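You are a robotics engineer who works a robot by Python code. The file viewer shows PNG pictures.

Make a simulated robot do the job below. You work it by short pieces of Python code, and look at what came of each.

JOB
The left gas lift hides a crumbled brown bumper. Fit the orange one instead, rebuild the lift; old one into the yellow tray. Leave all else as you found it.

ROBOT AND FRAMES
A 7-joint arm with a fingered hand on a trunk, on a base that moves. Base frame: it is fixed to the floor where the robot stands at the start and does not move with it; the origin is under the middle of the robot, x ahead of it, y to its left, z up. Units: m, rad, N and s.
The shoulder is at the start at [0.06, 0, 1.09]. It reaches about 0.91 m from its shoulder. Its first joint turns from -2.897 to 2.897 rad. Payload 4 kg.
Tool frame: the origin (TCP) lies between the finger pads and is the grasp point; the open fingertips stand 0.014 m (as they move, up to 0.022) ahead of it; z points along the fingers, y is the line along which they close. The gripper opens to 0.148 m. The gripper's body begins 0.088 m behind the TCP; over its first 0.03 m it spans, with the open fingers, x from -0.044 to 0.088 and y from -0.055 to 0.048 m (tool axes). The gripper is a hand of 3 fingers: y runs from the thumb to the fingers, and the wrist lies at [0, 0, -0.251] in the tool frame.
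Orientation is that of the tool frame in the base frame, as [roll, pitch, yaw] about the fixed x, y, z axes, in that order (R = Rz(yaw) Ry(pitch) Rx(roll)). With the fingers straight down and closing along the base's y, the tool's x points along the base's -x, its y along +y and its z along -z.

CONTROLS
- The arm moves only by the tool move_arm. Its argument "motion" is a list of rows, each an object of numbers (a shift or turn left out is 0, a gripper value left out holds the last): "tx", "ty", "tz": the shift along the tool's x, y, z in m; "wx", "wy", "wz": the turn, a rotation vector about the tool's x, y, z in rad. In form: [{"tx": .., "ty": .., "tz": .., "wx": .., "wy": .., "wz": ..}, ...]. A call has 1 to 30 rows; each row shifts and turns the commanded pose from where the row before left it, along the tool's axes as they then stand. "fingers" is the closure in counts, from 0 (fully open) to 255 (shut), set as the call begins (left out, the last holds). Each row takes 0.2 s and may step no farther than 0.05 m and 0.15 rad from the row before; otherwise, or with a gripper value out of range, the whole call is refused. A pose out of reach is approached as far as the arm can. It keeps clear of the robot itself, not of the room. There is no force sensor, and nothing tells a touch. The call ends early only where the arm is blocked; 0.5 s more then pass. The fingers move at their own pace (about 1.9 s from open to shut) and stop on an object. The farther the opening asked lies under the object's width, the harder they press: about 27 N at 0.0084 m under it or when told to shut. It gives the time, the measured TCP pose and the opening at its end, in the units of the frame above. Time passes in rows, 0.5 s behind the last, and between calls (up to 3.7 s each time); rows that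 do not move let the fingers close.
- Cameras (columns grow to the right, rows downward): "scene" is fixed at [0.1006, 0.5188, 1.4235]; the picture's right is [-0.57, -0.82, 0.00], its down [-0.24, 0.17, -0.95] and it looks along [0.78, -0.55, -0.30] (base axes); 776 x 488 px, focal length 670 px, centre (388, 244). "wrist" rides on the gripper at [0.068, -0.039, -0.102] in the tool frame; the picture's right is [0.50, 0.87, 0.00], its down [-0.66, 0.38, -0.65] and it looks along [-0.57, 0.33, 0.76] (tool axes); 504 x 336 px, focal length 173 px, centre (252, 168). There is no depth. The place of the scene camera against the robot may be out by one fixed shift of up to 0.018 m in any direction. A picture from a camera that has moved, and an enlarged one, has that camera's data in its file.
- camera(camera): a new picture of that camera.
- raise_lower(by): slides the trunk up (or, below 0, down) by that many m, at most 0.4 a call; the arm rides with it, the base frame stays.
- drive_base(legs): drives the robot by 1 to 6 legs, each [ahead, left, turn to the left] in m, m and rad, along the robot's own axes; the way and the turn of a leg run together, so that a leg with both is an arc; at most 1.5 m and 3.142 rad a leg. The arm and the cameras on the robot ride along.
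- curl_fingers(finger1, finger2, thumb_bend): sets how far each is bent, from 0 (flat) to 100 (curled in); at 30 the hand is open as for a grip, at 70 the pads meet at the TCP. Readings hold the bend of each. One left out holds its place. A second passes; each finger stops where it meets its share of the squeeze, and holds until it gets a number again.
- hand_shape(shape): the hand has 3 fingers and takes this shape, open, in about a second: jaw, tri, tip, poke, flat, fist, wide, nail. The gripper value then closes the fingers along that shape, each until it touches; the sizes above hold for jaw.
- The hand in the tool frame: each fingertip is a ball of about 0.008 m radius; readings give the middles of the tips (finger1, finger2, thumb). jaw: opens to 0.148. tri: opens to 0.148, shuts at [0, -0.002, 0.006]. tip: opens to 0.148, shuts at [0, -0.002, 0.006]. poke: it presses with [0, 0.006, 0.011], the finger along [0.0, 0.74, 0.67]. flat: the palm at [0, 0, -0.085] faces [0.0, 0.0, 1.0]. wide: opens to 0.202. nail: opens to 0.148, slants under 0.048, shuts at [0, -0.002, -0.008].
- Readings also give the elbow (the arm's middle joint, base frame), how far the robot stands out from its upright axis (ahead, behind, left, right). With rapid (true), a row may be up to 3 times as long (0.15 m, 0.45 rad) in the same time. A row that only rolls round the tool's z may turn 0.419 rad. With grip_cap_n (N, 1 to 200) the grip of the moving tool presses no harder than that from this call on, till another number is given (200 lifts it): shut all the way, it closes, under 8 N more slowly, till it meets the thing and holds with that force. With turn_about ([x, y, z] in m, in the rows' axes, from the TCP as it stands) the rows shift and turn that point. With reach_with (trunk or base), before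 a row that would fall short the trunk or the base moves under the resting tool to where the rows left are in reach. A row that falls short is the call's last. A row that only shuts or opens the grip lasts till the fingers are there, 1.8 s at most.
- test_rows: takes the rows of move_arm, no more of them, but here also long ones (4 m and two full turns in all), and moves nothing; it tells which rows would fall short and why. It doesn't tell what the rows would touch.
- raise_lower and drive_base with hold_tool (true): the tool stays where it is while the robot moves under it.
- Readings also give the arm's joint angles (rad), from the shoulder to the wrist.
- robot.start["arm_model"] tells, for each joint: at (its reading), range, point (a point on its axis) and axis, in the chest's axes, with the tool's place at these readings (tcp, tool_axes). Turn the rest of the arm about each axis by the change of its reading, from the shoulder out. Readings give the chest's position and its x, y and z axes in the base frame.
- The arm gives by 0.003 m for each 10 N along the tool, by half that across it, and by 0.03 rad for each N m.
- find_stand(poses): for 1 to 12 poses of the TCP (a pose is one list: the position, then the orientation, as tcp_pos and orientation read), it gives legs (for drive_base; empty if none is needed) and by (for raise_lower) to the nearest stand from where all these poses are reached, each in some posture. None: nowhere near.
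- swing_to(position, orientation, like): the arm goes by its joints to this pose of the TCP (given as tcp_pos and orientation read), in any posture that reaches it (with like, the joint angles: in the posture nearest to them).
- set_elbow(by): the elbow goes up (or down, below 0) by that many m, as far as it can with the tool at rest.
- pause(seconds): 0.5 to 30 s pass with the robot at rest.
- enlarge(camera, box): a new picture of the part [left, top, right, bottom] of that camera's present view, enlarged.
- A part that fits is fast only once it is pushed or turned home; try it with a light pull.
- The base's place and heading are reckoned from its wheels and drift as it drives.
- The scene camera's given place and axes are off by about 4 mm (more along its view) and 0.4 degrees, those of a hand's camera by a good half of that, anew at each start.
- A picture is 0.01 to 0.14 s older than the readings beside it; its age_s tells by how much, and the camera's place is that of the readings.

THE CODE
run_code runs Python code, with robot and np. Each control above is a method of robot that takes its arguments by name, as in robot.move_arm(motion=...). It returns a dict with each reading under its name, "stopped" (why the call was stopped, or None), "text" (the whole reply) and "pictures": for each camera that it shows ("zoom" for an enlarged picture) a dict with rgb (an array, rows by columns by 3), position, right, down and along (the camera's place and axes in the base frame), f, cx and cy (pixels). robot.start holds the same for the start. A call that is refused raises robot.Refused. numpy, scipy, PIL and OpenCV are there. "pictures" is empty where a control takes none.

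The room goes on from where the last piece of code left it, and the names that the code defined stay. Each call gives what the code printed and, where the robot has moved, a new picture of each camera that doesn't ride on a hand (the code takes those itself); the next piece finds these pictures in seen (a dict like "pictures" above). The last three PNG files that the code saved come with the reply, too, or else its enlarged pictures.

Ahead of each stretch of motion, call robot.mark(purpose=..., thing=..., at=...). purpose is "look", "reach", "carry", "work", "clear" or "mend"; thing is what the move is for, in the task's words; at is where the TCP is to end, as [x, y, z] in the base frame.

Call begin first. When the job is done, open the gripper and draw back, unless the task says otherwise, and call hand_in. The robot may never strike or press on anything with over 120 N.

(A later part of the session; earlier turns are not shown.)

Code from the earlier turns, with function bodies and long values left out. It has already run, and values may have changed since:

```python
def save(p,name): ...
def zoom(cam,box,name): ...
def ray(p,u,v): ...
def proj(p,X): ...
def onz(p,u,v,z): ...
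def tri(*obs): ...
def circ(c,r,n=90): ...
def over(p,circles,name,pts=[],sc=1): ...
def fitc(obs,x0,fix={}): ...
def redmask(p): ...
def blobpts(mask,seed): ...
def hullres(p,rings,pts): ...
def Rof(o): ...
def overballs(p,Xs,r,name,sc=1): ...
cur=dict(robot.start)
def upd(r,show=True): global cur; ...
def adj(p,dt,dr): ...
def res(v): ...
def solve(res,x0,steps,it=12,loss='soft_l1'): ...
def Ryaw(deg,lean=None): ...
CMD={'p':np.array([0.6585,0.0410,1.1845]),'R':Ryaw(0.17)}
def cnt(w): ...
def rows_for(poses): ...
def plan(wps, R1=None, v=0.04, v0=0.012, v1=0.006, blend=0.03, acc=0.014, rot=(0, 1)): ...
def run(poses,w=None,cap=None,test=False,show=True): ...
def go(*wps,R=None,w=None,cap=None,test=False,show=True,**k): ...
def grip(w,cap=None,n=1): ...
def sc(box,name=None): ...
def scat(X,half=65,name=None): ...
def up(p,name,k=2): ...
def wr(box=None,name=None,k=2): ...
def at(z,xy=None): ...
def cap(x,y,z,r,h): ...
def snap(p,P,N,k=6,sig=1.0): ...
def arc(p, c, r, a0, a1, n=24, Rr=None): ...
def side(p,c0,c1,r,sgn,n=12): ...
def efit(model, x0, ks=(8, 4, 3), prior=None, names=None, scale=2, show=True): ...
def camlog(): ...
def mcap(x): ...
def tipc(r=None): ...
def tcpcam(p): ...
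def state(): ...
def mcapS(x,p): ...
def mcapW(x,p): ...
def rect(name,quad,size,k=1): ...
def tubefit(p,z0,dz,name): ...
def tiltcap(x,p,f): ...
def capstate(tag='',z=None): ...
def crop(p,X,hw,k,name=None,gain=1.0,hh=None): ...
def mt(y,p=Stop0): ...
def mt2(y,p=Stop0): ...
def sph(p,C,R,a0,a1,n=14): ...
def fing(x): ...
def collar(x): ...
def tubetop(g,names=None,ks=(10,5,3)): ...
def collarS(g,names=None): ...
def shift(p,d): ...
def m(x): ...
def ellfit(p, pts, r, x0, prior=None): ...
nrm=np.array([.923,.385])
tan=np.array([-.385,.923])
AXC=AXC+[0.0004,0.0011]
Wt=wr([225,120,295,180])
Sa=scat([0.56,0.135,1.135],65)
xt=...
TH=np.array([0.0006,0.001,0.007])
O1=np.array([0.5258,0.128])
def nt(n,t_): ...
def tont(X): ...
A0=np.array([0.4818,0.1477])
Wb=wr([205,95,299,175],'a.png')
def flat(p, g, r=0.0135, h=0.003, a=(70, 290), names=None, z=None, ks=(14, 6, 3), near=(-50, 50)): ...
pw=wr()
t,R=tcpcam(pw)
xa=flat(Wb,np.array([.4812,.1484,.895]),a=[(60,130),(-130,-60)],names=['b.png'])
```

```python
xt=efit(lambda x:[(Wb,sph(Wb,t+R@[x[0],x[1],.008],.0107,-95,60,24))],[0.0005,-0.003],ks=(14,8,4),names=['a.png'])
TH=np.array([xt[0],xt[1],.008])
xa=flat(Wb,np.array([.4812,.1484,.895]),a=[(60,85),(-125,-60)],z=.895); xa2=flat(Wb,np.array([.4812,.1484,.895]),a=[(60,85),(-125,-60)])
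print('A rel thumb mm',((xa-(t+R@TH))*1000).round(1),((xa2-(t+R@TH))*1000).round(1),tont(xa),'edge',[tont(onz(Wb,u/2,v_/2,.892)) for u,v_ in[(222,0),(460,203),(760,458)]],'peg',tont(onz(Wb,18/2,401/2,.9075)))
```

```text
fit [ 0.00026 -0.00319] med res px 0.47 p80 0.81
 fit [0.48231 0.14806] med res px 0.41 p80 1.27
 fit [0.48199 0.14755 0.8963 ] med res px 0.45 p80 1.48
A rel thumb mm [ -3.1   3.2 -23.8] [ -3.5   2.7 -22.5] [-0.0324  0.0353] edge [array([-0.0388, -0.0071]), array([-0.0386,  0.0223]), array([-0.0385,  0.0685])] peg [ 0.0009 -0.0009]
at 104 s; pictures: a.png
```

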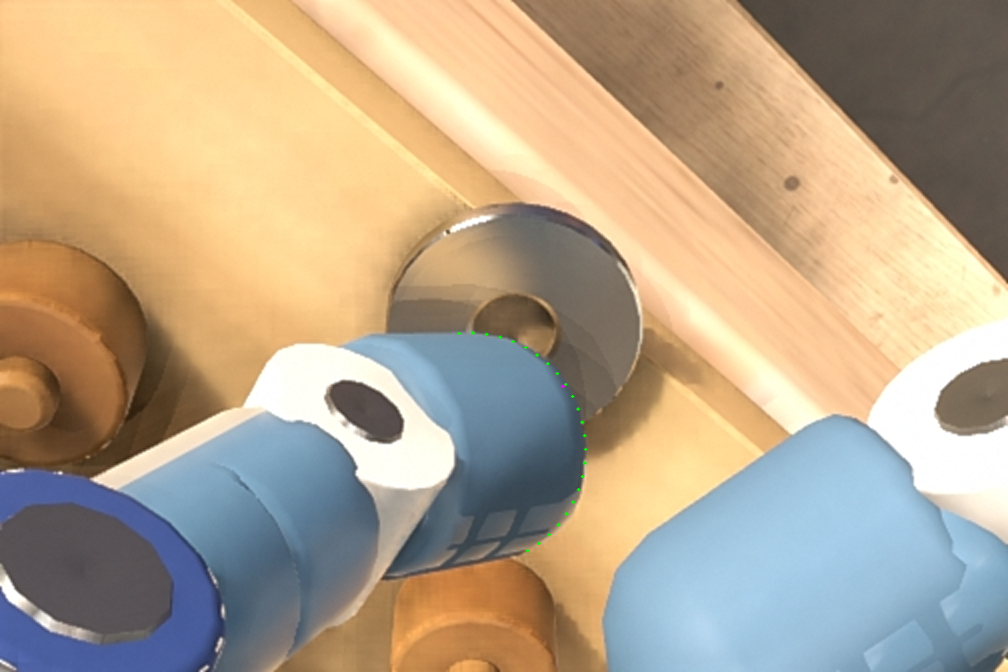

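```python
A1=CMD['p'][:2]+[-0.0024,0.0034]
go(at(0.921,A1),at(0.9125,A1),v=.005,v0=.005,v1=.002,blend=.004)
state(); Wb=wr([205,105,299,185],'a.png')
robot.mark(purpose='mend',thing='fallen washer at the edge',at=list(at(0.9125,A1+nrm*.007-tan*.004)))
go(at(0.9125,A1+nrm*.007-tan*.004),v=.003,v0=.003,v1=.003)
state(); Wb=wr([205,105,299,185],'b.png')
```

```text
stop None t 105.2 tcp [0.4805 0.1511 0.9111] ori [ 3.139e+00 -3.000e-03 -2.528e+00] w 0.0004 
 tips [[0.0175, 0.0103, -0.0323], [-0.0159, 0.0096, -0.032], [0.0, -0.0001, 0.006]] bend [78.0, 78.0, 89.0] q [0.33, 0.15, 0.981, 2.519, -0.23, 0.552, -1.339] base [0.2071, 0.0008, 0.004] chest z 1.0907
 meas-cmd mm [ 1.1  0.  -1.4] rot mrad [0.4 3.9 2.7]
 tcp(cam) [0.4812 0.1512 0.9127] -cmd [1.8 0.1 0.2] rot [2.5 3.2 0.8] | tip centre tool [  0.6  18.8 -19.4] r 18.9 world [0.47   0.1662 0.9322]
stop None t 106.1 tcp [0.4901 0.1499 0.9124] ori [ 3.138e+00 -3.000e-03 -2.528e+00] w 0.0004 
 tips [[0.0175, 0.0103, -0.0323], [-0.0159, 0.0096, -0.032], [0.0, -0.0001, 0.006]] bend [78.0, 78.0, 89.0] q [0.33, 0.169, 0.963, 2.501, -0.257, 0.559, -1.337] base [0.2071, 0.0008, 0.004] chest z 1.0907
 meas-cmd mm [ 2.7 -0.2 -0.1] rot mrad [1.2 4.5 2.7]
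 tcp(cam) [0.4887 0.1498 0.911 ] -cmd [ 1.3 -0.3 -1.5] rot [2.2 4.3 1.8] | tip centre tool [  0.6  18.8 -19.4] r 18.9 world [0.4774 0.1648 0.9305]
at 106 s; pictures: scene, a.png, b.png
```

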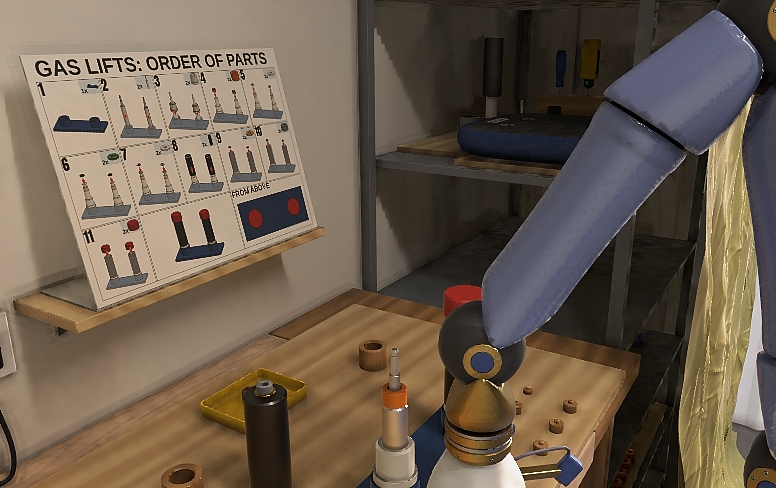

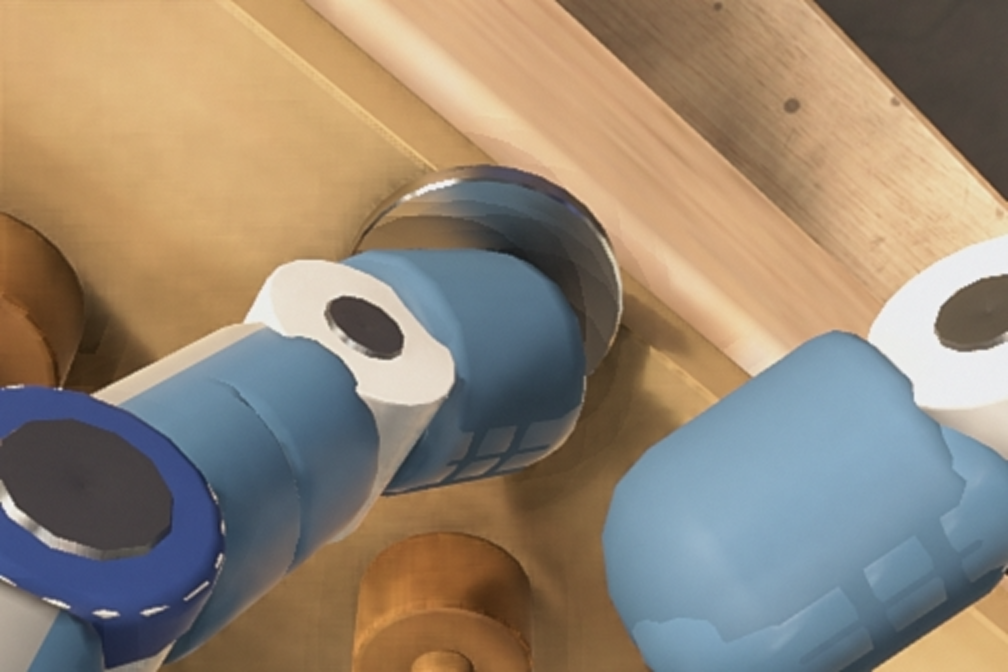

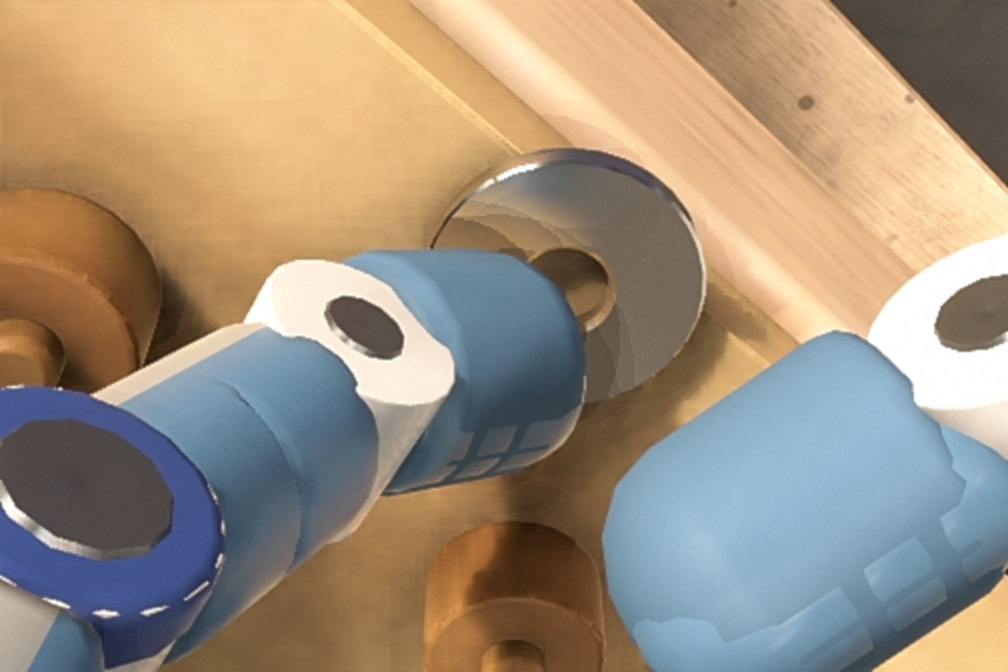

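```python
TH=np.array([0.0,-0.0008,0.006])
pw=wr(); t,R=tcpcam(pw)
xa=flat(Wb,np.array([.4823,.148,.895]),a=[(60,85),(-160,-60)],names=['c.png']); d=xa-(t+R@TH); print((d*1000).round(1))
A1=CMD['p'][:2]+d[:2]+nrm*0.0007
go(at(0.9125,A1),at(0.9075,A1),v=.003,v0=.003,v1=.0015,blend=.002)
state(); Wb=wr([205,105,299,185],'a.png')
```

```text
fit [0.4809  0.14911 0.89337] med res px 0.49 p80 2.25
[ -8.2  -0.1 -11.6]
stop None t 107.4 tcp [0.4827 0.1501 0.9078] ori [ 3.139e+00 -1.000e-03 -2.528e+00] w 0.0004 
 tips [[0.0175, 0.0103, -0.0323], [-0.0159, 0.0096, -0.032], [0.0001, 0.003, 0.0039]] bend [78.0, 78.0, 91.0] q [0.309, 0.171, 0.96, 2.522, -0.267, 0.538, -1.306] base [0.2071, 0.0008, 0.004] chest z 1.0908
 meas-cmd mm [ 2.8 -0.2  0.3] rot mrad [1.5 2.3 2.7]
 tcp(cam) [0.4807 0.1513 0.9065] -cmd [ 0.9  1.1 -1. ] rot [0.2 2.9 2.3] | tip centre tool [  0.5  26.5 -20.1] r 23.6 world [0.4651 0.1728 0.9267]
at 108 s; pictures: scene, c.png, a.png
```

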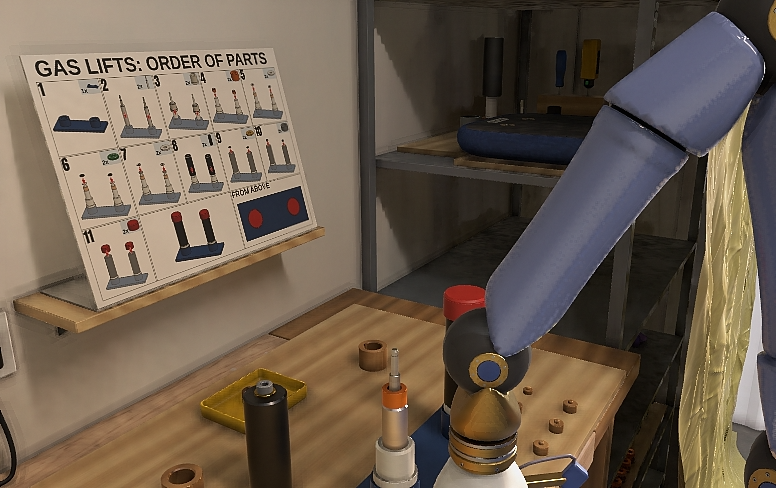

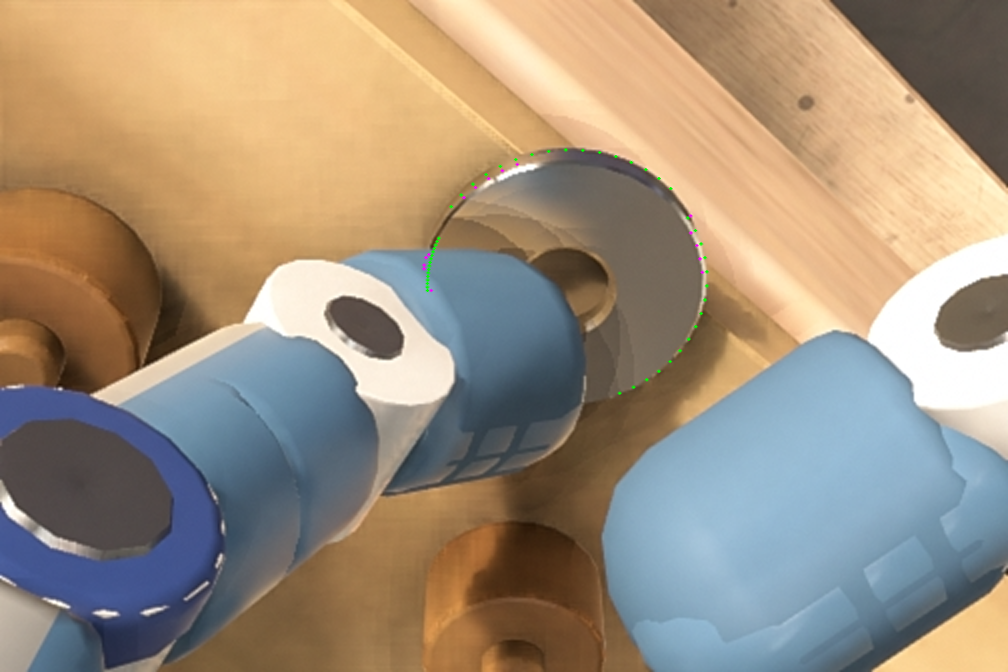

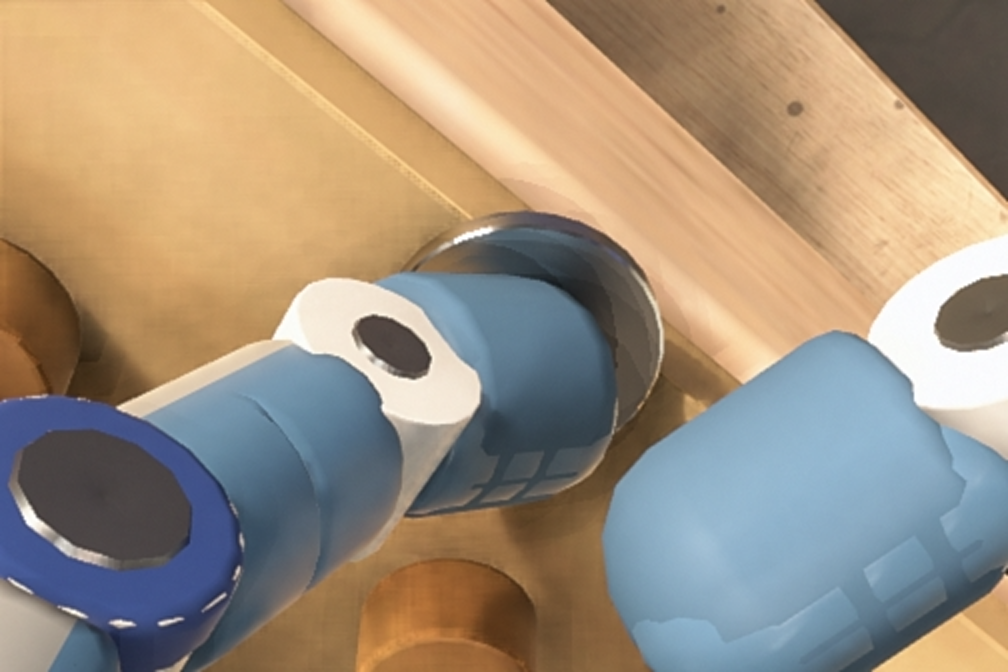

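```python
def findA(Wb,g,names=None):
    xa=flat(Wb,g,a=[(-110,-60)],near=(-55,40),z=.8945,names=names); print('  nt',tont(xa)); return xa
xa=findA(Wb,np.r_[nt(-.033,.040),.895])
go(at(0.9075,A1+nrm*.007-tan*.008),v=.003,v0=.003,v1=.003)
state(); Wb=wr([205,105,299,185]); xa=findA(Wb,xa+np.r_[nrm*.006-tan*.007,0],['a.png'])
```

```text
fit [0.47829 0.15172] med res px 0.58 p80 1.66
  nt [-0.0347  0.0402]
stop None t 109.1 tcp [0.4902 0.1465 0.9085] ori [ 3.141e+00  1.000e-03 -2.537e+00] w 0.0004 
 tips [[0.0175, 0.0103, -0.0323], [-0.0159, 0.0096, -0.032], [-0.0006, -0.0002, 0.0052]] bend [78.0, 78.0, 90.0] q [0.319, 0.18, 0.944, 2.505, -0.281, 0.548, -1.314] base [0.2071, 0.0009, 0.004] chest z 1.0893
 meas-cmd mm [0.8 0.9 1. ] rot mrad [ 1.1 -0.5 -6.3]
 tcp(cam) [0.4905 0.147  0.9099] -cmd [1.1 1.4 2.4] rot [ 0.6 -1.5 -6.5] | tip centre tool [  0.6  18.5 -19.7] r 18.8 world [0.4794 0.1619 0.9296]
 fit [0.48923 0.14754] med res px 0.45 p80 1.92
  nt [-0.0262  0.0321]
at 109 s; pictures: scene, a.png
```

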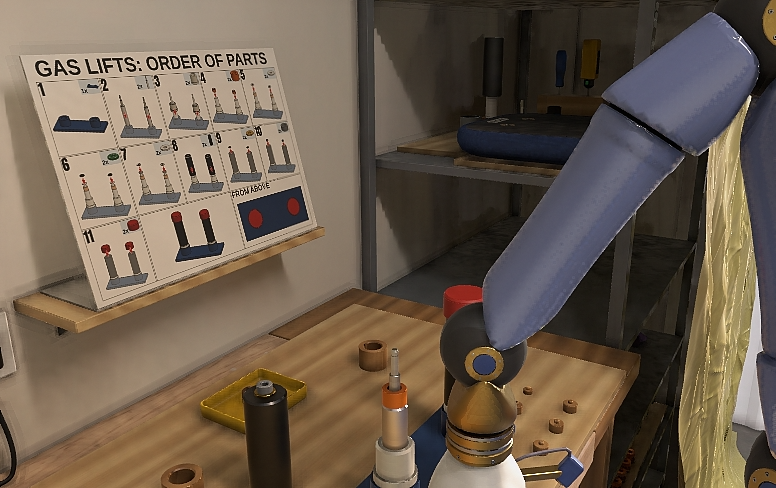

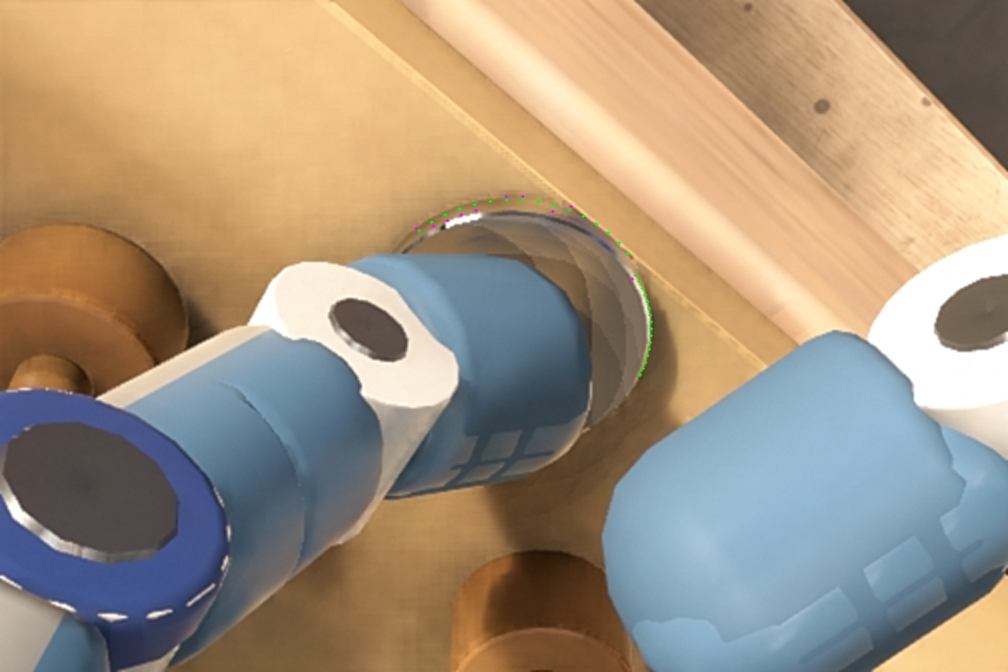

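```python
off=CMD['p'][:2]-xa[:2]; SP1=nt(0.002,-0.058)
robot.mark(purpose='mend',thing='fallen washer',at=list(at(0.9085,SP1+off)))
go(at(0.9085,nt(-0.0265,0.022)+off),at(0.9085,nt(-0.0265,-0.018)+off),at(0.9085,SP1+off),R=Ryaw(53),rot=(.55,.98),v=.011,v0=.004,v1=.004,acc=.004,blend=[.004,.01])
state(); Wb=wr([190,90,314,190]); xa=findA(Wb,np.r_[SP1,.895],['a.png'])
```

```text
stop None t 111.8 tcp [0.5513 0.073  0.9105] ori [-3.139  0.    -2.217] w 0.0004 
 tips [[0.0175, 0.0103, -0.0323], [-0.0159, 0.0096, -0.032], [-0.0003, -0.0012, 0.0059]] bend [78.0, 78.0, 89.0] q [0.586, 0.257, 0.908, 2.419, -0.372, 0.592, -1.876] base [0.2071, 0.0008, 0.004] chest z 1.0892
 meas-cmd mm [ 1.2 -0.3  2. ] rot mrad [-1.6 -2.1 -0.4]
 tcp(cam) [0.551  0.0746 0.9092] -cmd [0.9 1.3 0.7] rot [-2.2 -0.4  0.1] | tip centre tool [  0.7  16.8 -19.5] r 18.1 world [0.5371 0.0843 0.9286]
 fit [0.55124 0.0737 ] med res px 0.65 p80 1.08
  nt [ 0.0026 -0.0599]
at 112 s; pictures: scene, a.png
```

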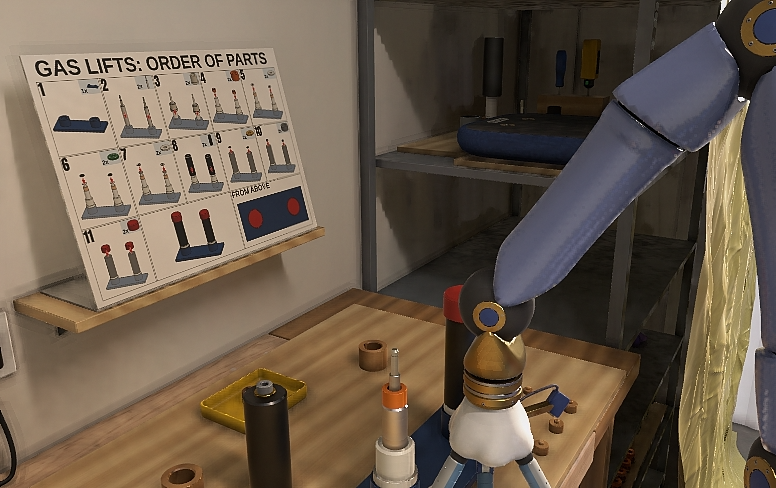

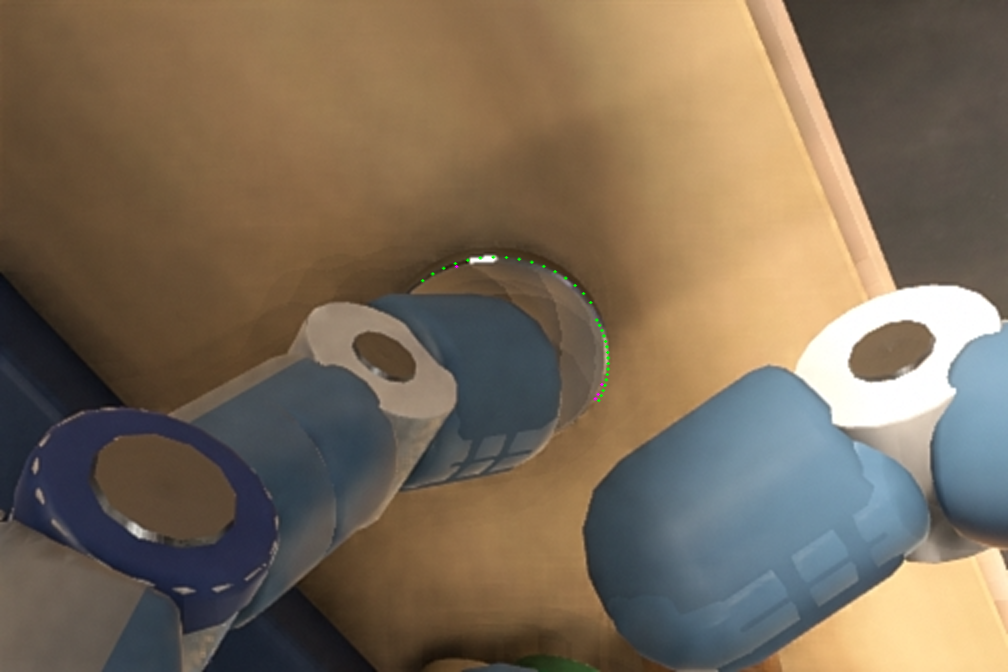

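```python
AP=CMD['p'][:2].copy()
robot.mark(purpose='reach',thing='lower washer',at=list(at(0.896,AP)))
go(at(0.948,AP),v0=.006,v1=.012)
upd(robot.hand_shape(shape='nail'),False)
grip(0.040)
go(at(0.912,AP),v0=.008,v1=.004)
state(); Wb=wr([190,90,314,190])
pw=wr(); t,R=tcpcam(pw)
xa=flat(Wb,np.array([.5512,.0737,.895]),a=[(60,85),(-85,-60),(150,210)],names=['a.png']); print('A rel tcp',((xa-t)*1000).round(1))
```

```text
stop None t 112.8 tcp [0.5515 0.0743 0.9475] ori [-3.142  0.    -2.218] w 0.0004 
 tips [[0.0175, 0.0103, -0.0323], [-0.0159, 0.0096, -0.032], [-0.0003, -0.0012, 0.0059]] bend [78.0, 78.0, 89.0] q [0.724, 0.12, 1.016, 2.382, -0.159, 0.702, -2.084] base [0.2071, 0.0008, 0.004] chest z 1.0908
 meas-cmd mm [ 1.4  1.  -0.5] rot mrad [ 0.2  0.3 -1.4]
stop None t 116.7 tcp [0.5516 0.0746 0.9472] ori [ 3.14   0.    -2.218] w 0.0388 
 tips [[0.0233, 0.0141, -0.0095], [-0.0229, 0.014, -0.0088], [0.0002, -0.0281, -0.0081]] bend [64.0, 64.0, 52.0] q [0.723, 0.124, 1.014, 2.381, -0.161, 0.702, -2.08] base [0.2071, 0.0008, 0.004] chest z 1.0908
 meas-cmd mm [ 1.5  1.3 -0.8] rot mrad [ 1.   1.3 -1.4]
stop None t 117.8 tcp [0.5524 0.0726 0.912 ] ori [ 3.14   0.    -2.218] w 0.0393 
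 tips [[0.0244, 0.0141, -0.0086], [-0.0245, 0.0136, -0.0084], [0.0002, -0.0281, -0.0081]] bend [64.0, 63.0, 52.0] q [0.597, 0.258, 0.913, 2.414, -0.361, 0.6, -1.89] base [0.2071, 0.0008, 0.004] chest z 1.0908
 meas-cmd mm [ 2.3 -0.7  0. ] rot mrad [ 1.   1.3 -1.4]
 tcp(cam) [0.5525 0.074  0.9115] -cmd [ 2.4  0.7 -0.5] rot [1.4 2.9 0.2] | tip centre tool [ 0.1  0.  -8.4] r 28.1 world [0.5525 0.0739 0.9198]
 fit [0.55419 0.10426 0.84633] med res px 1.38 p80 2.11
A rel tcp [  1.6  30.3 -65.1]
at 118 s; pictures: scene, a.png
```

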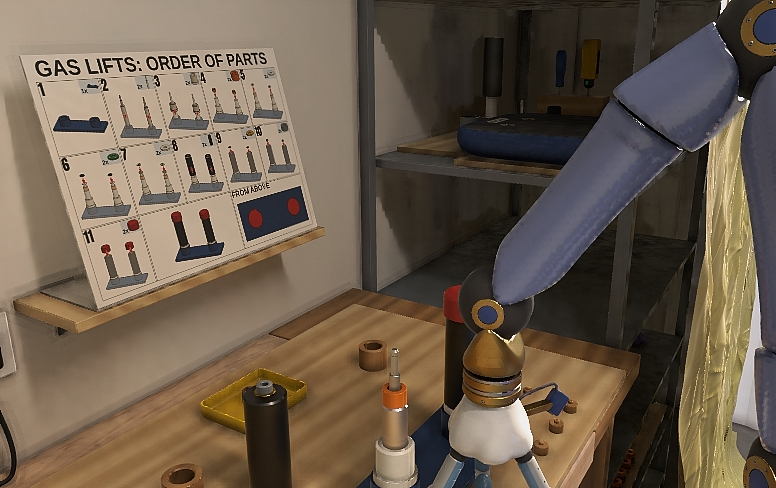

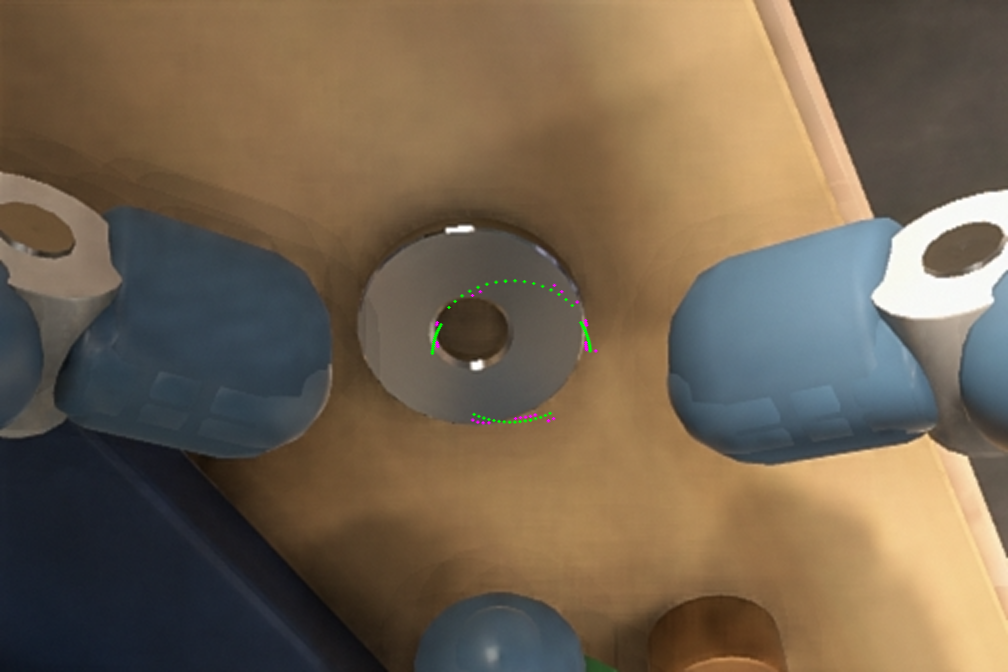

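```python
xa=flat(Wb,onz(Wb,472/2,331/2,.895),a=(70,290),names=['a.png'],ks=(6,3)); print('A rel tcp',((xa-t)*1000).round(1),tont(xa))
xa2=flat(Wb,onz(Wb,472/2,331/2,.895),a=(70,290),ks=(6,3),z=.895); print('A rel tcp',((xa2-t)*1000).round(1),tont(xa2))
print('plate foot',tont(onz(Wb,205/2,460/2,.892)),tont(onz(Wb,385/2,668/2,.892)))
```

```text
fit [0.55552 0.07138 0.89191] med res px 0.36 p80 0.89
A rel tcp [  3.   -2.6 -19.6] [ 0.0056 -0.0637]
 fit [0.55515 0.06983] med res px 0.83 p80 1.85
A rel tcp [  2.6  -4.1 -16.5] [ 0.0047 -0.065 ]
plate foot [ 0.0462 -0.0651] [ 0.0481 -0.0188]
at 118 s; pictures: a.png
```

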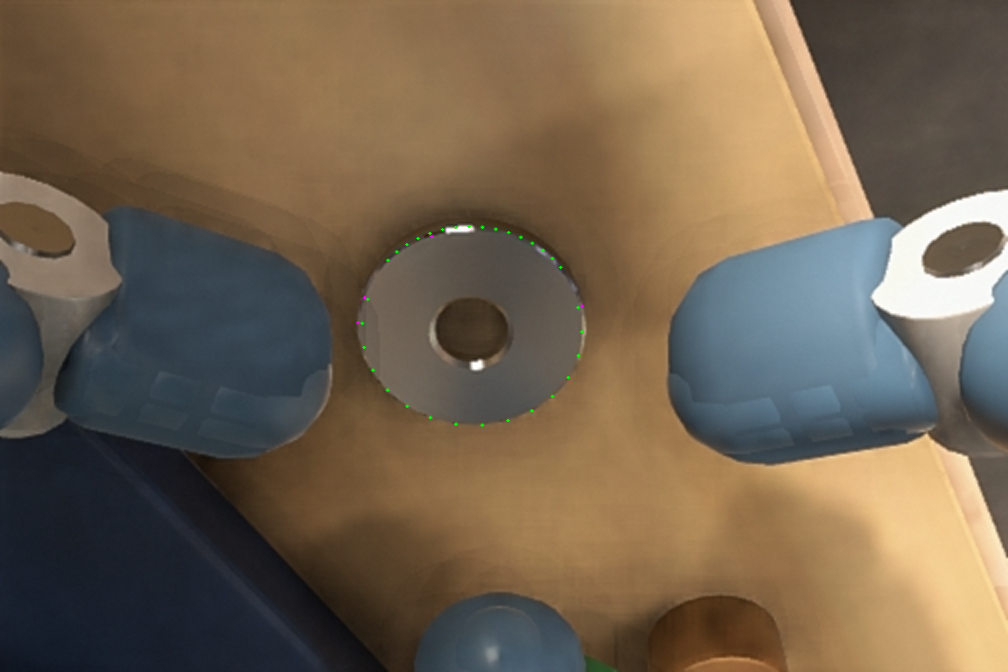

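```python
AP=CMD['p'][:2]+[0.0027,-0.0038]
go(at(0.903,AP),at(0.8950,AP),v=.005,v0=.005,v1=.002,blend=.004)
state(); Wb=wr([190,110,314,200],'a.png')
```

```text
stop None t 119.1 tcp [0.5548 0.0706 0.8942] ori [ 3.14   0.    -2.218] w 0.0393 
 tips [[0.0244, 0.0141, -0.0086], [-0.0245, 0.0136, -0.0084], [0.0002, -0.0281, -0.0081]] bend [64.0, 63.0, 52.0] q [0.538, 0.314, 0.845, 2.421, -0.45, 0.555, -1.82] base [0.2071, 0.0008, 0.004] chest z 1.0908
 meas-cmd mm [ 2.   1.1 -0.8] rot mrad [ 1.   1.3 -1.4]
 tcp(cam) [0.5552 0.0709 0.8931] -cmd [ 2.4  1.4 -1.9] rot [ 1.1  1.6 -1.6] | tip centre tool [ 0.1  0.  -8.4] r 28.1 world [0.5552 0.0708 0.9014]
at 119 s; pictures: scene, a.png
```

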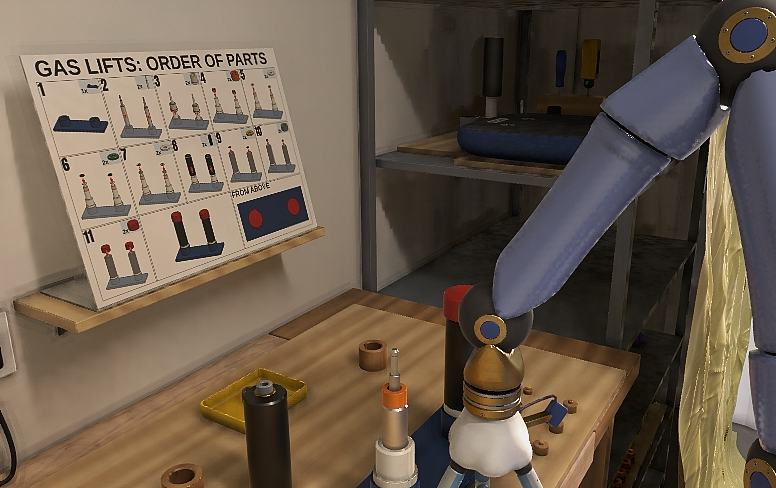

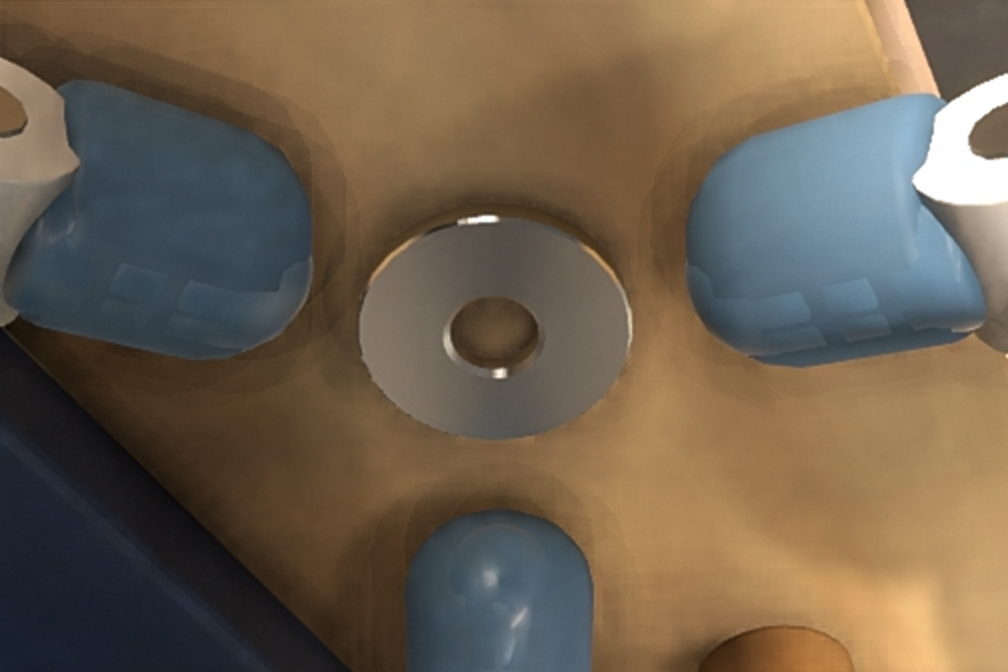

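```python
pw=wr(); t,R=tcpcam(pw)
xa=flat(Wb,onz(Wb,495/2,337/2,.894),a=(70,290),ks=(8,4,3),near=None); print('A rel tcp',((xa-t)*1000).round(1))
go(at(0.8922,AP),v=.0015,v0=.0015,v1=.0015)
state(); Wb=wr([190,110,314,200],'a.png')
pw=wr(); t,R=tcpcam(pw)
xa=flat(Wb,onz(Wb,495/2,350/2,.894),a=(70,290),ks=(10,5,3),near=None); print('A rel tcp',((xa-t)*1000).round(1))
```

```text
fit [0.55525 0.06918 0.89367] med res px 0.26 p80 0.46
A rel tcp [ 0.  -1.7  0.6]
stop None t 119.7 tcp [0.5537 0.0711 0.8913] ori [ 3.138  0.    -2.215] w 0.0394 
 tips [[0.0244, 0.0141, -0.0086], [-0.0245, 0.0136, -0.0084], [0.0002, -0.0281, -0.0081]] bend [64.0, 63.0, 52.0] q [0.531, 0.321, 0.836, 2.424, -0.463, 0.548, -1.812] base [0.2071, 0.0008, 0.004] chest z 1.0908
 meas-cmd mm [ 0.9  1.6 -0.9] rot mrad [2.2 2.9 1.6]
 tcp(cam) [0.554  0.0703 0.8911] -cmd [ 1.1  0.8 -1.1] rot [-0.9  2.2  0.4] | tip centre tool [ 0.1  0.  -8.4] r 28.1 world [0.554  0.0703 0.8995]
 fit [0.55447 0.06892 0.89446] med res px 0.2 p80 0.23
A rel tcp [ 0.5 -1.4  3.4]
at 120 s; pictures: scene, a.png
```

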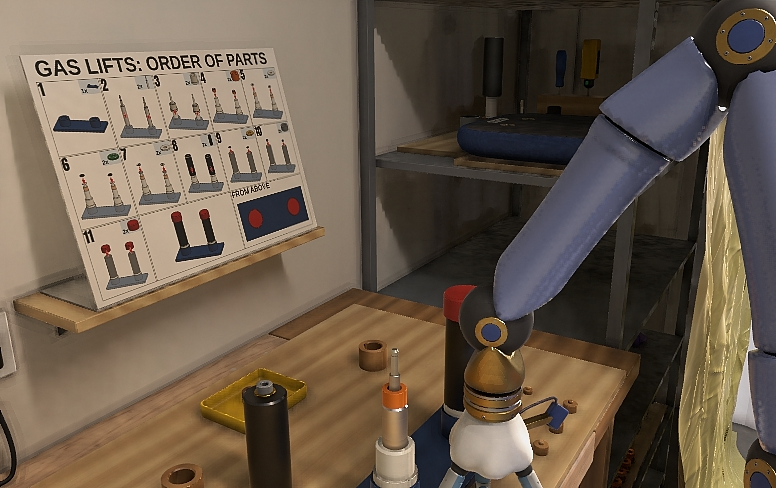

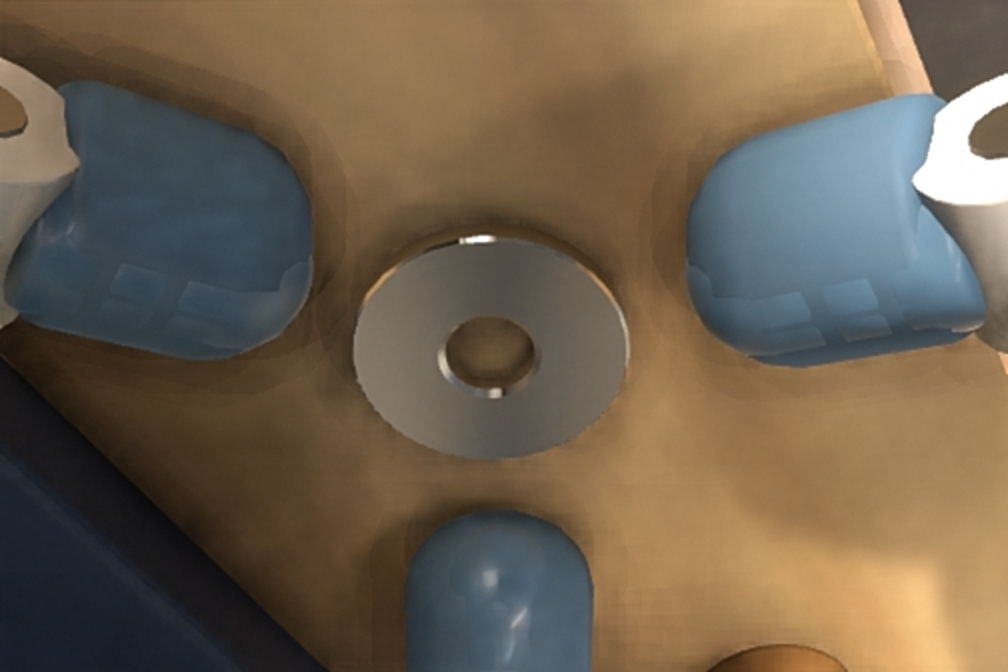

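```python
Wprev=Wb
AP=AP+[0.0003,-0.0005]
go(at(0.8897,AP),v=.0013,v0=.0013,v1=.0013)
state(); Wb=wr([190,110,314,200],'a.png')
pw=wr(); t,R=tcpcam(pw)
xa=flat(Wb,onz(Wb,492/2,365/2,.894),a=(70,290),ks=(10,5,3),near=None); print('A rel tcp',((xa-t)*1000).round(1))
```

```text
stop None t 120.3 tcp [0.5544 0.0695 0.892 ] ori [ 3.140e+00  2.000e-03 -2.215e+00] w 0.0401 
 tips [[0.0236, 0.0143, -0.0088], [-0.024, 0.0139, -0.0089], [0.0, -0.0269, -0.0092]] bend [64.0, 63.0, 52.0] q [0.531, 0.323, 0.833, 2.423, -0.466, 0.545, -1.812] base [0.207, 0.0009, 0.004] chest z 1.0909
 meas-cmd mm [1.3 0.5 2.3] rot mrad [2.6 0.1 1.6]
 tcp(cam) [0.5548 0.071  0.8916] -cmd [1.6 2.1 1.9] rot [ 1.4 -0.5  0.2] | tip centre tool [-0.1  0.5 -9. ] r 27.4 world [0.5544 0.0714 0.9006]
 fit [0.55472 0.07022 0.89542] med res px 0.1 p80 0.22
A rel tcp [-0.1 -0.8  3.8]
at 120 s; pictures: scene, a.png
```

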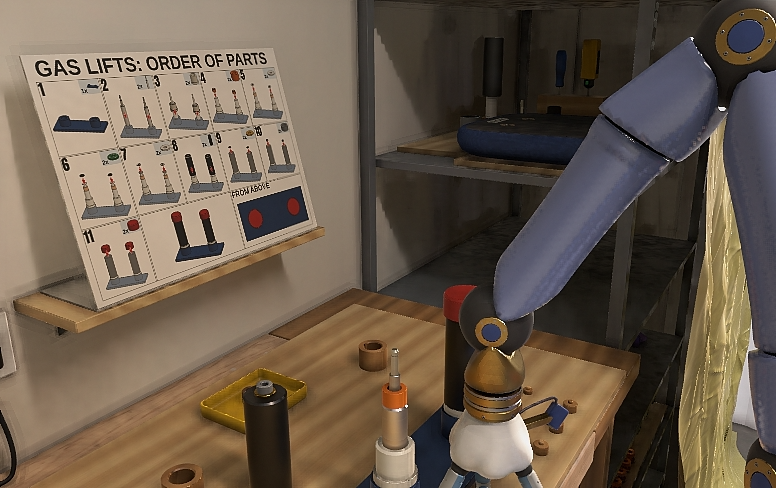

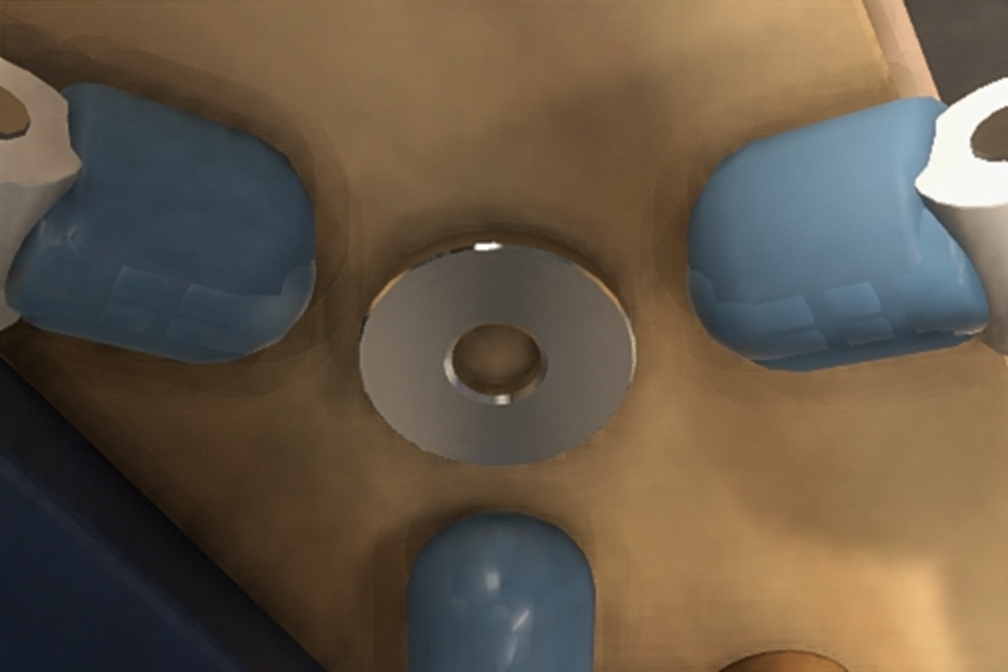

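```python
robot.mark(purpose='mend',thing='lower washer',at=list(at(0.891,AP)))
run([(at(0.8912,AP),CMD['R'])],w=0,cap=5)
grip(0,cap=5)
state(); Wb=wr([200,120,304,200],'a.png')
```

```text
stop None t 121.0 tcp [0.5548 0.069  0.8924] ori [ 3.14   0.    -2.215] w 0.0307 
 tips [[0.019, 0.0112, -0.0081], [-0.0191, 0.0113, -0.0081], [0.0003, -0.0211, -0.0077]] bend [67.0, 67.0, 56.0] q [0.532, 0.321, 0.834, 2.423, -0.464, 0.548, -1.813] base [0.2071, 0.0008, 0.004] chest z 1.0907
 meas-cmd mm [1.7 0.  1.2] rot mrad [1.  1.3 1.6]
stop None t 121.7 tcp [0.5548 0.069  0.8921] ori [ 3.14   0.    -2.215] w 0.0228 
 tips [[0.0164, 0.0082, -0.0088], [-0.0163, 0.0096, -0.0083], [-0.0006, -0.019, -0.0081]] bend [70.0, 70.0, 57.0] q [0.531, 0.323, 0.833, 2.423, -0.466, 0.546, -1.812] base [0.2071, 0.0008, 0.004] chest z 1.0908
 meas-cmd mm [1.7 0.  0.9] rot mrad [1.  1.3 1.6]
 tcp(cam) [0.5552 0.0705 0.8917] -cmd [2.1 1.5 0.5] rot [ 0.6  0.1 -0.8] | tip centre tool [-0.3 -0.2 -8.4] r 18.8 world [0.5556 0.0706 0.9001]
at 122 s; pictures: scene, a.png
```

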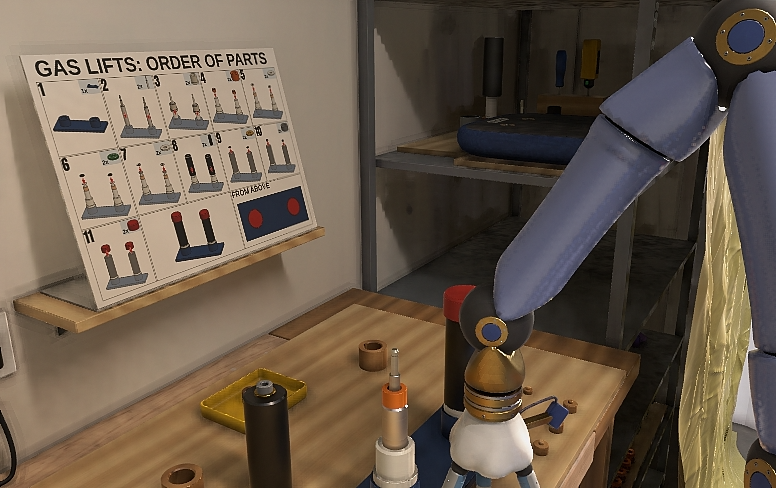

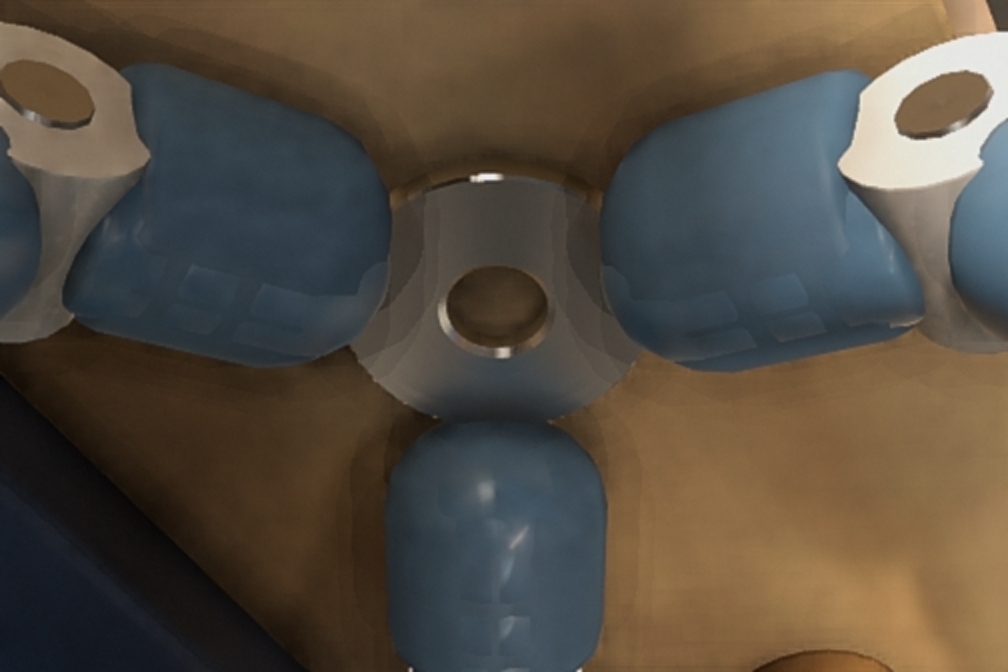

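```python
robot.mark(purpose='carry',thing='lower washer',at=list(at(1.085,AXC)))
run([(at(0.8992,AP),CMD['R']),(at(0.9072,AP),CMD['R'])])
state(); Wb=wr([200,120,304,200],'a.png')
```

```text
stop None t 122.5 tcp [0.5549 0.0703 0.9059] ori [ 3.140e+00 -1.000e-03 -2.219e+00] w 0.0212 
 tips [[0.0158, 0.0093, -0.0077], [-0.0154, 0.0094, -0.0087], [0.0002, -0.0187, -0.0076]] bend [70.0, 71.0, 57.0] q [0.588, 0.276, 0.89, 2.414, -0.389, 0.586, -1.88] base [0.2071, 0.0008, 0.004] chest z 1.0908
 meas-cmd mm [ 1.8  1.3 -1.3] rot mrad [ 0.2  1.9 -2.4]
 tcp(cam) [0.5549 0.0682 0.9067] -cmd [ 1.7 -0.8 -0.5] rot [ 0.1  1.5 -2.4] | tip centre tool [ 0.2 -0.3 -8. ] r 18.4 world [0.5551 0.0678 0.9147]
at 123 s; pictures: scene, a.png
```

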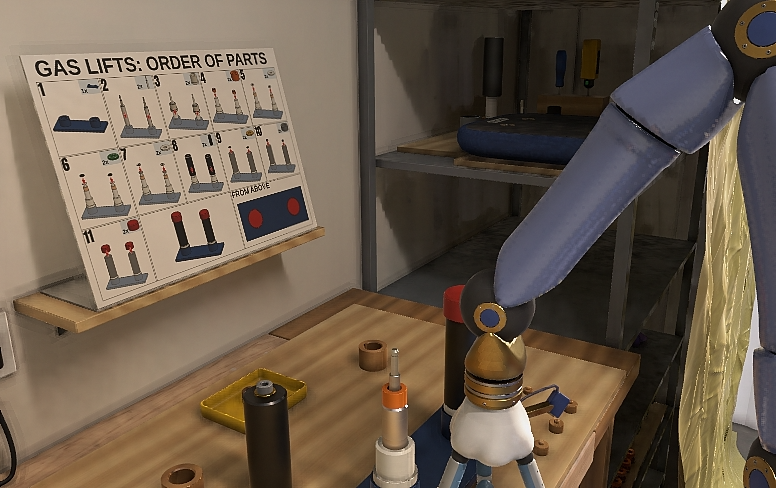

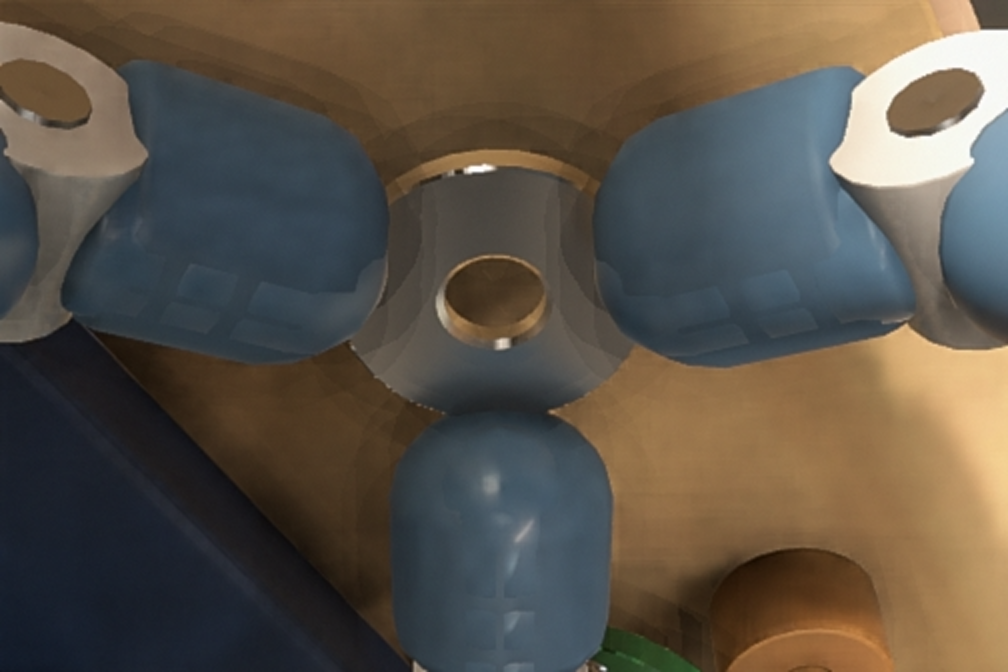

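```python
def held(names=None,h=.003,guess=None):
    Wb=wr([200,120,304,200]); pw=wr(); t,R=tcpcam(pw)
    g=t+R@(np.array([0,0,-.003]) if guess is None else guess)
    def m(x):
        return [(Wb,arc(Wb,x,.0052,100,260,16)),(Wb,arc(Wb,x-[0,0,h-.0004],.0135,-28,28,14)),(Wb,arc(Wb,x-[0,0,.0003],.0135,105,135,6)),(Wb,arc(Wb,x-[0,0,.0003],.0135,-105,-135,6))]
    x=efit(m,g,ks=(10,5,3),names=names); y=R.T@(x-t); print('  held in tool',(y*1000).round(2)); return y,Wb
h0,W0h=held()
upd(robot.pause(seconds=4))
h1,W1h=held(['a.png'])
```

```text
fit [0.55541 0.07007 0.90392] med res px 0.52 p80 2.0
  held in tool [-1.83  0.71  2.77]
stop None t 126.5 tcp [0.555  0.0703 0.9057] ori [ 3.14   0.    -2.216] w 0.0212 
 tips [[0.0152, 0.0091, -0.0076], [-0.0146, 0.0078, -0.0075], [0.0002, -0.0187, -0.0076]] bend [70.0, 71.0, 57.0] q [0.588, 0.278, 0.89, 2.414, -0.391, 0.588, -1.88] base [0.2071, 0.0008, 0.004] chest z 1.0908
 fit [0.55621 0.07095 0.90251] med res px 0.68 p80 2.17
  held in tool [-2.98  0.79  3.98]
at 127 s; pictures: scene, a.png
```

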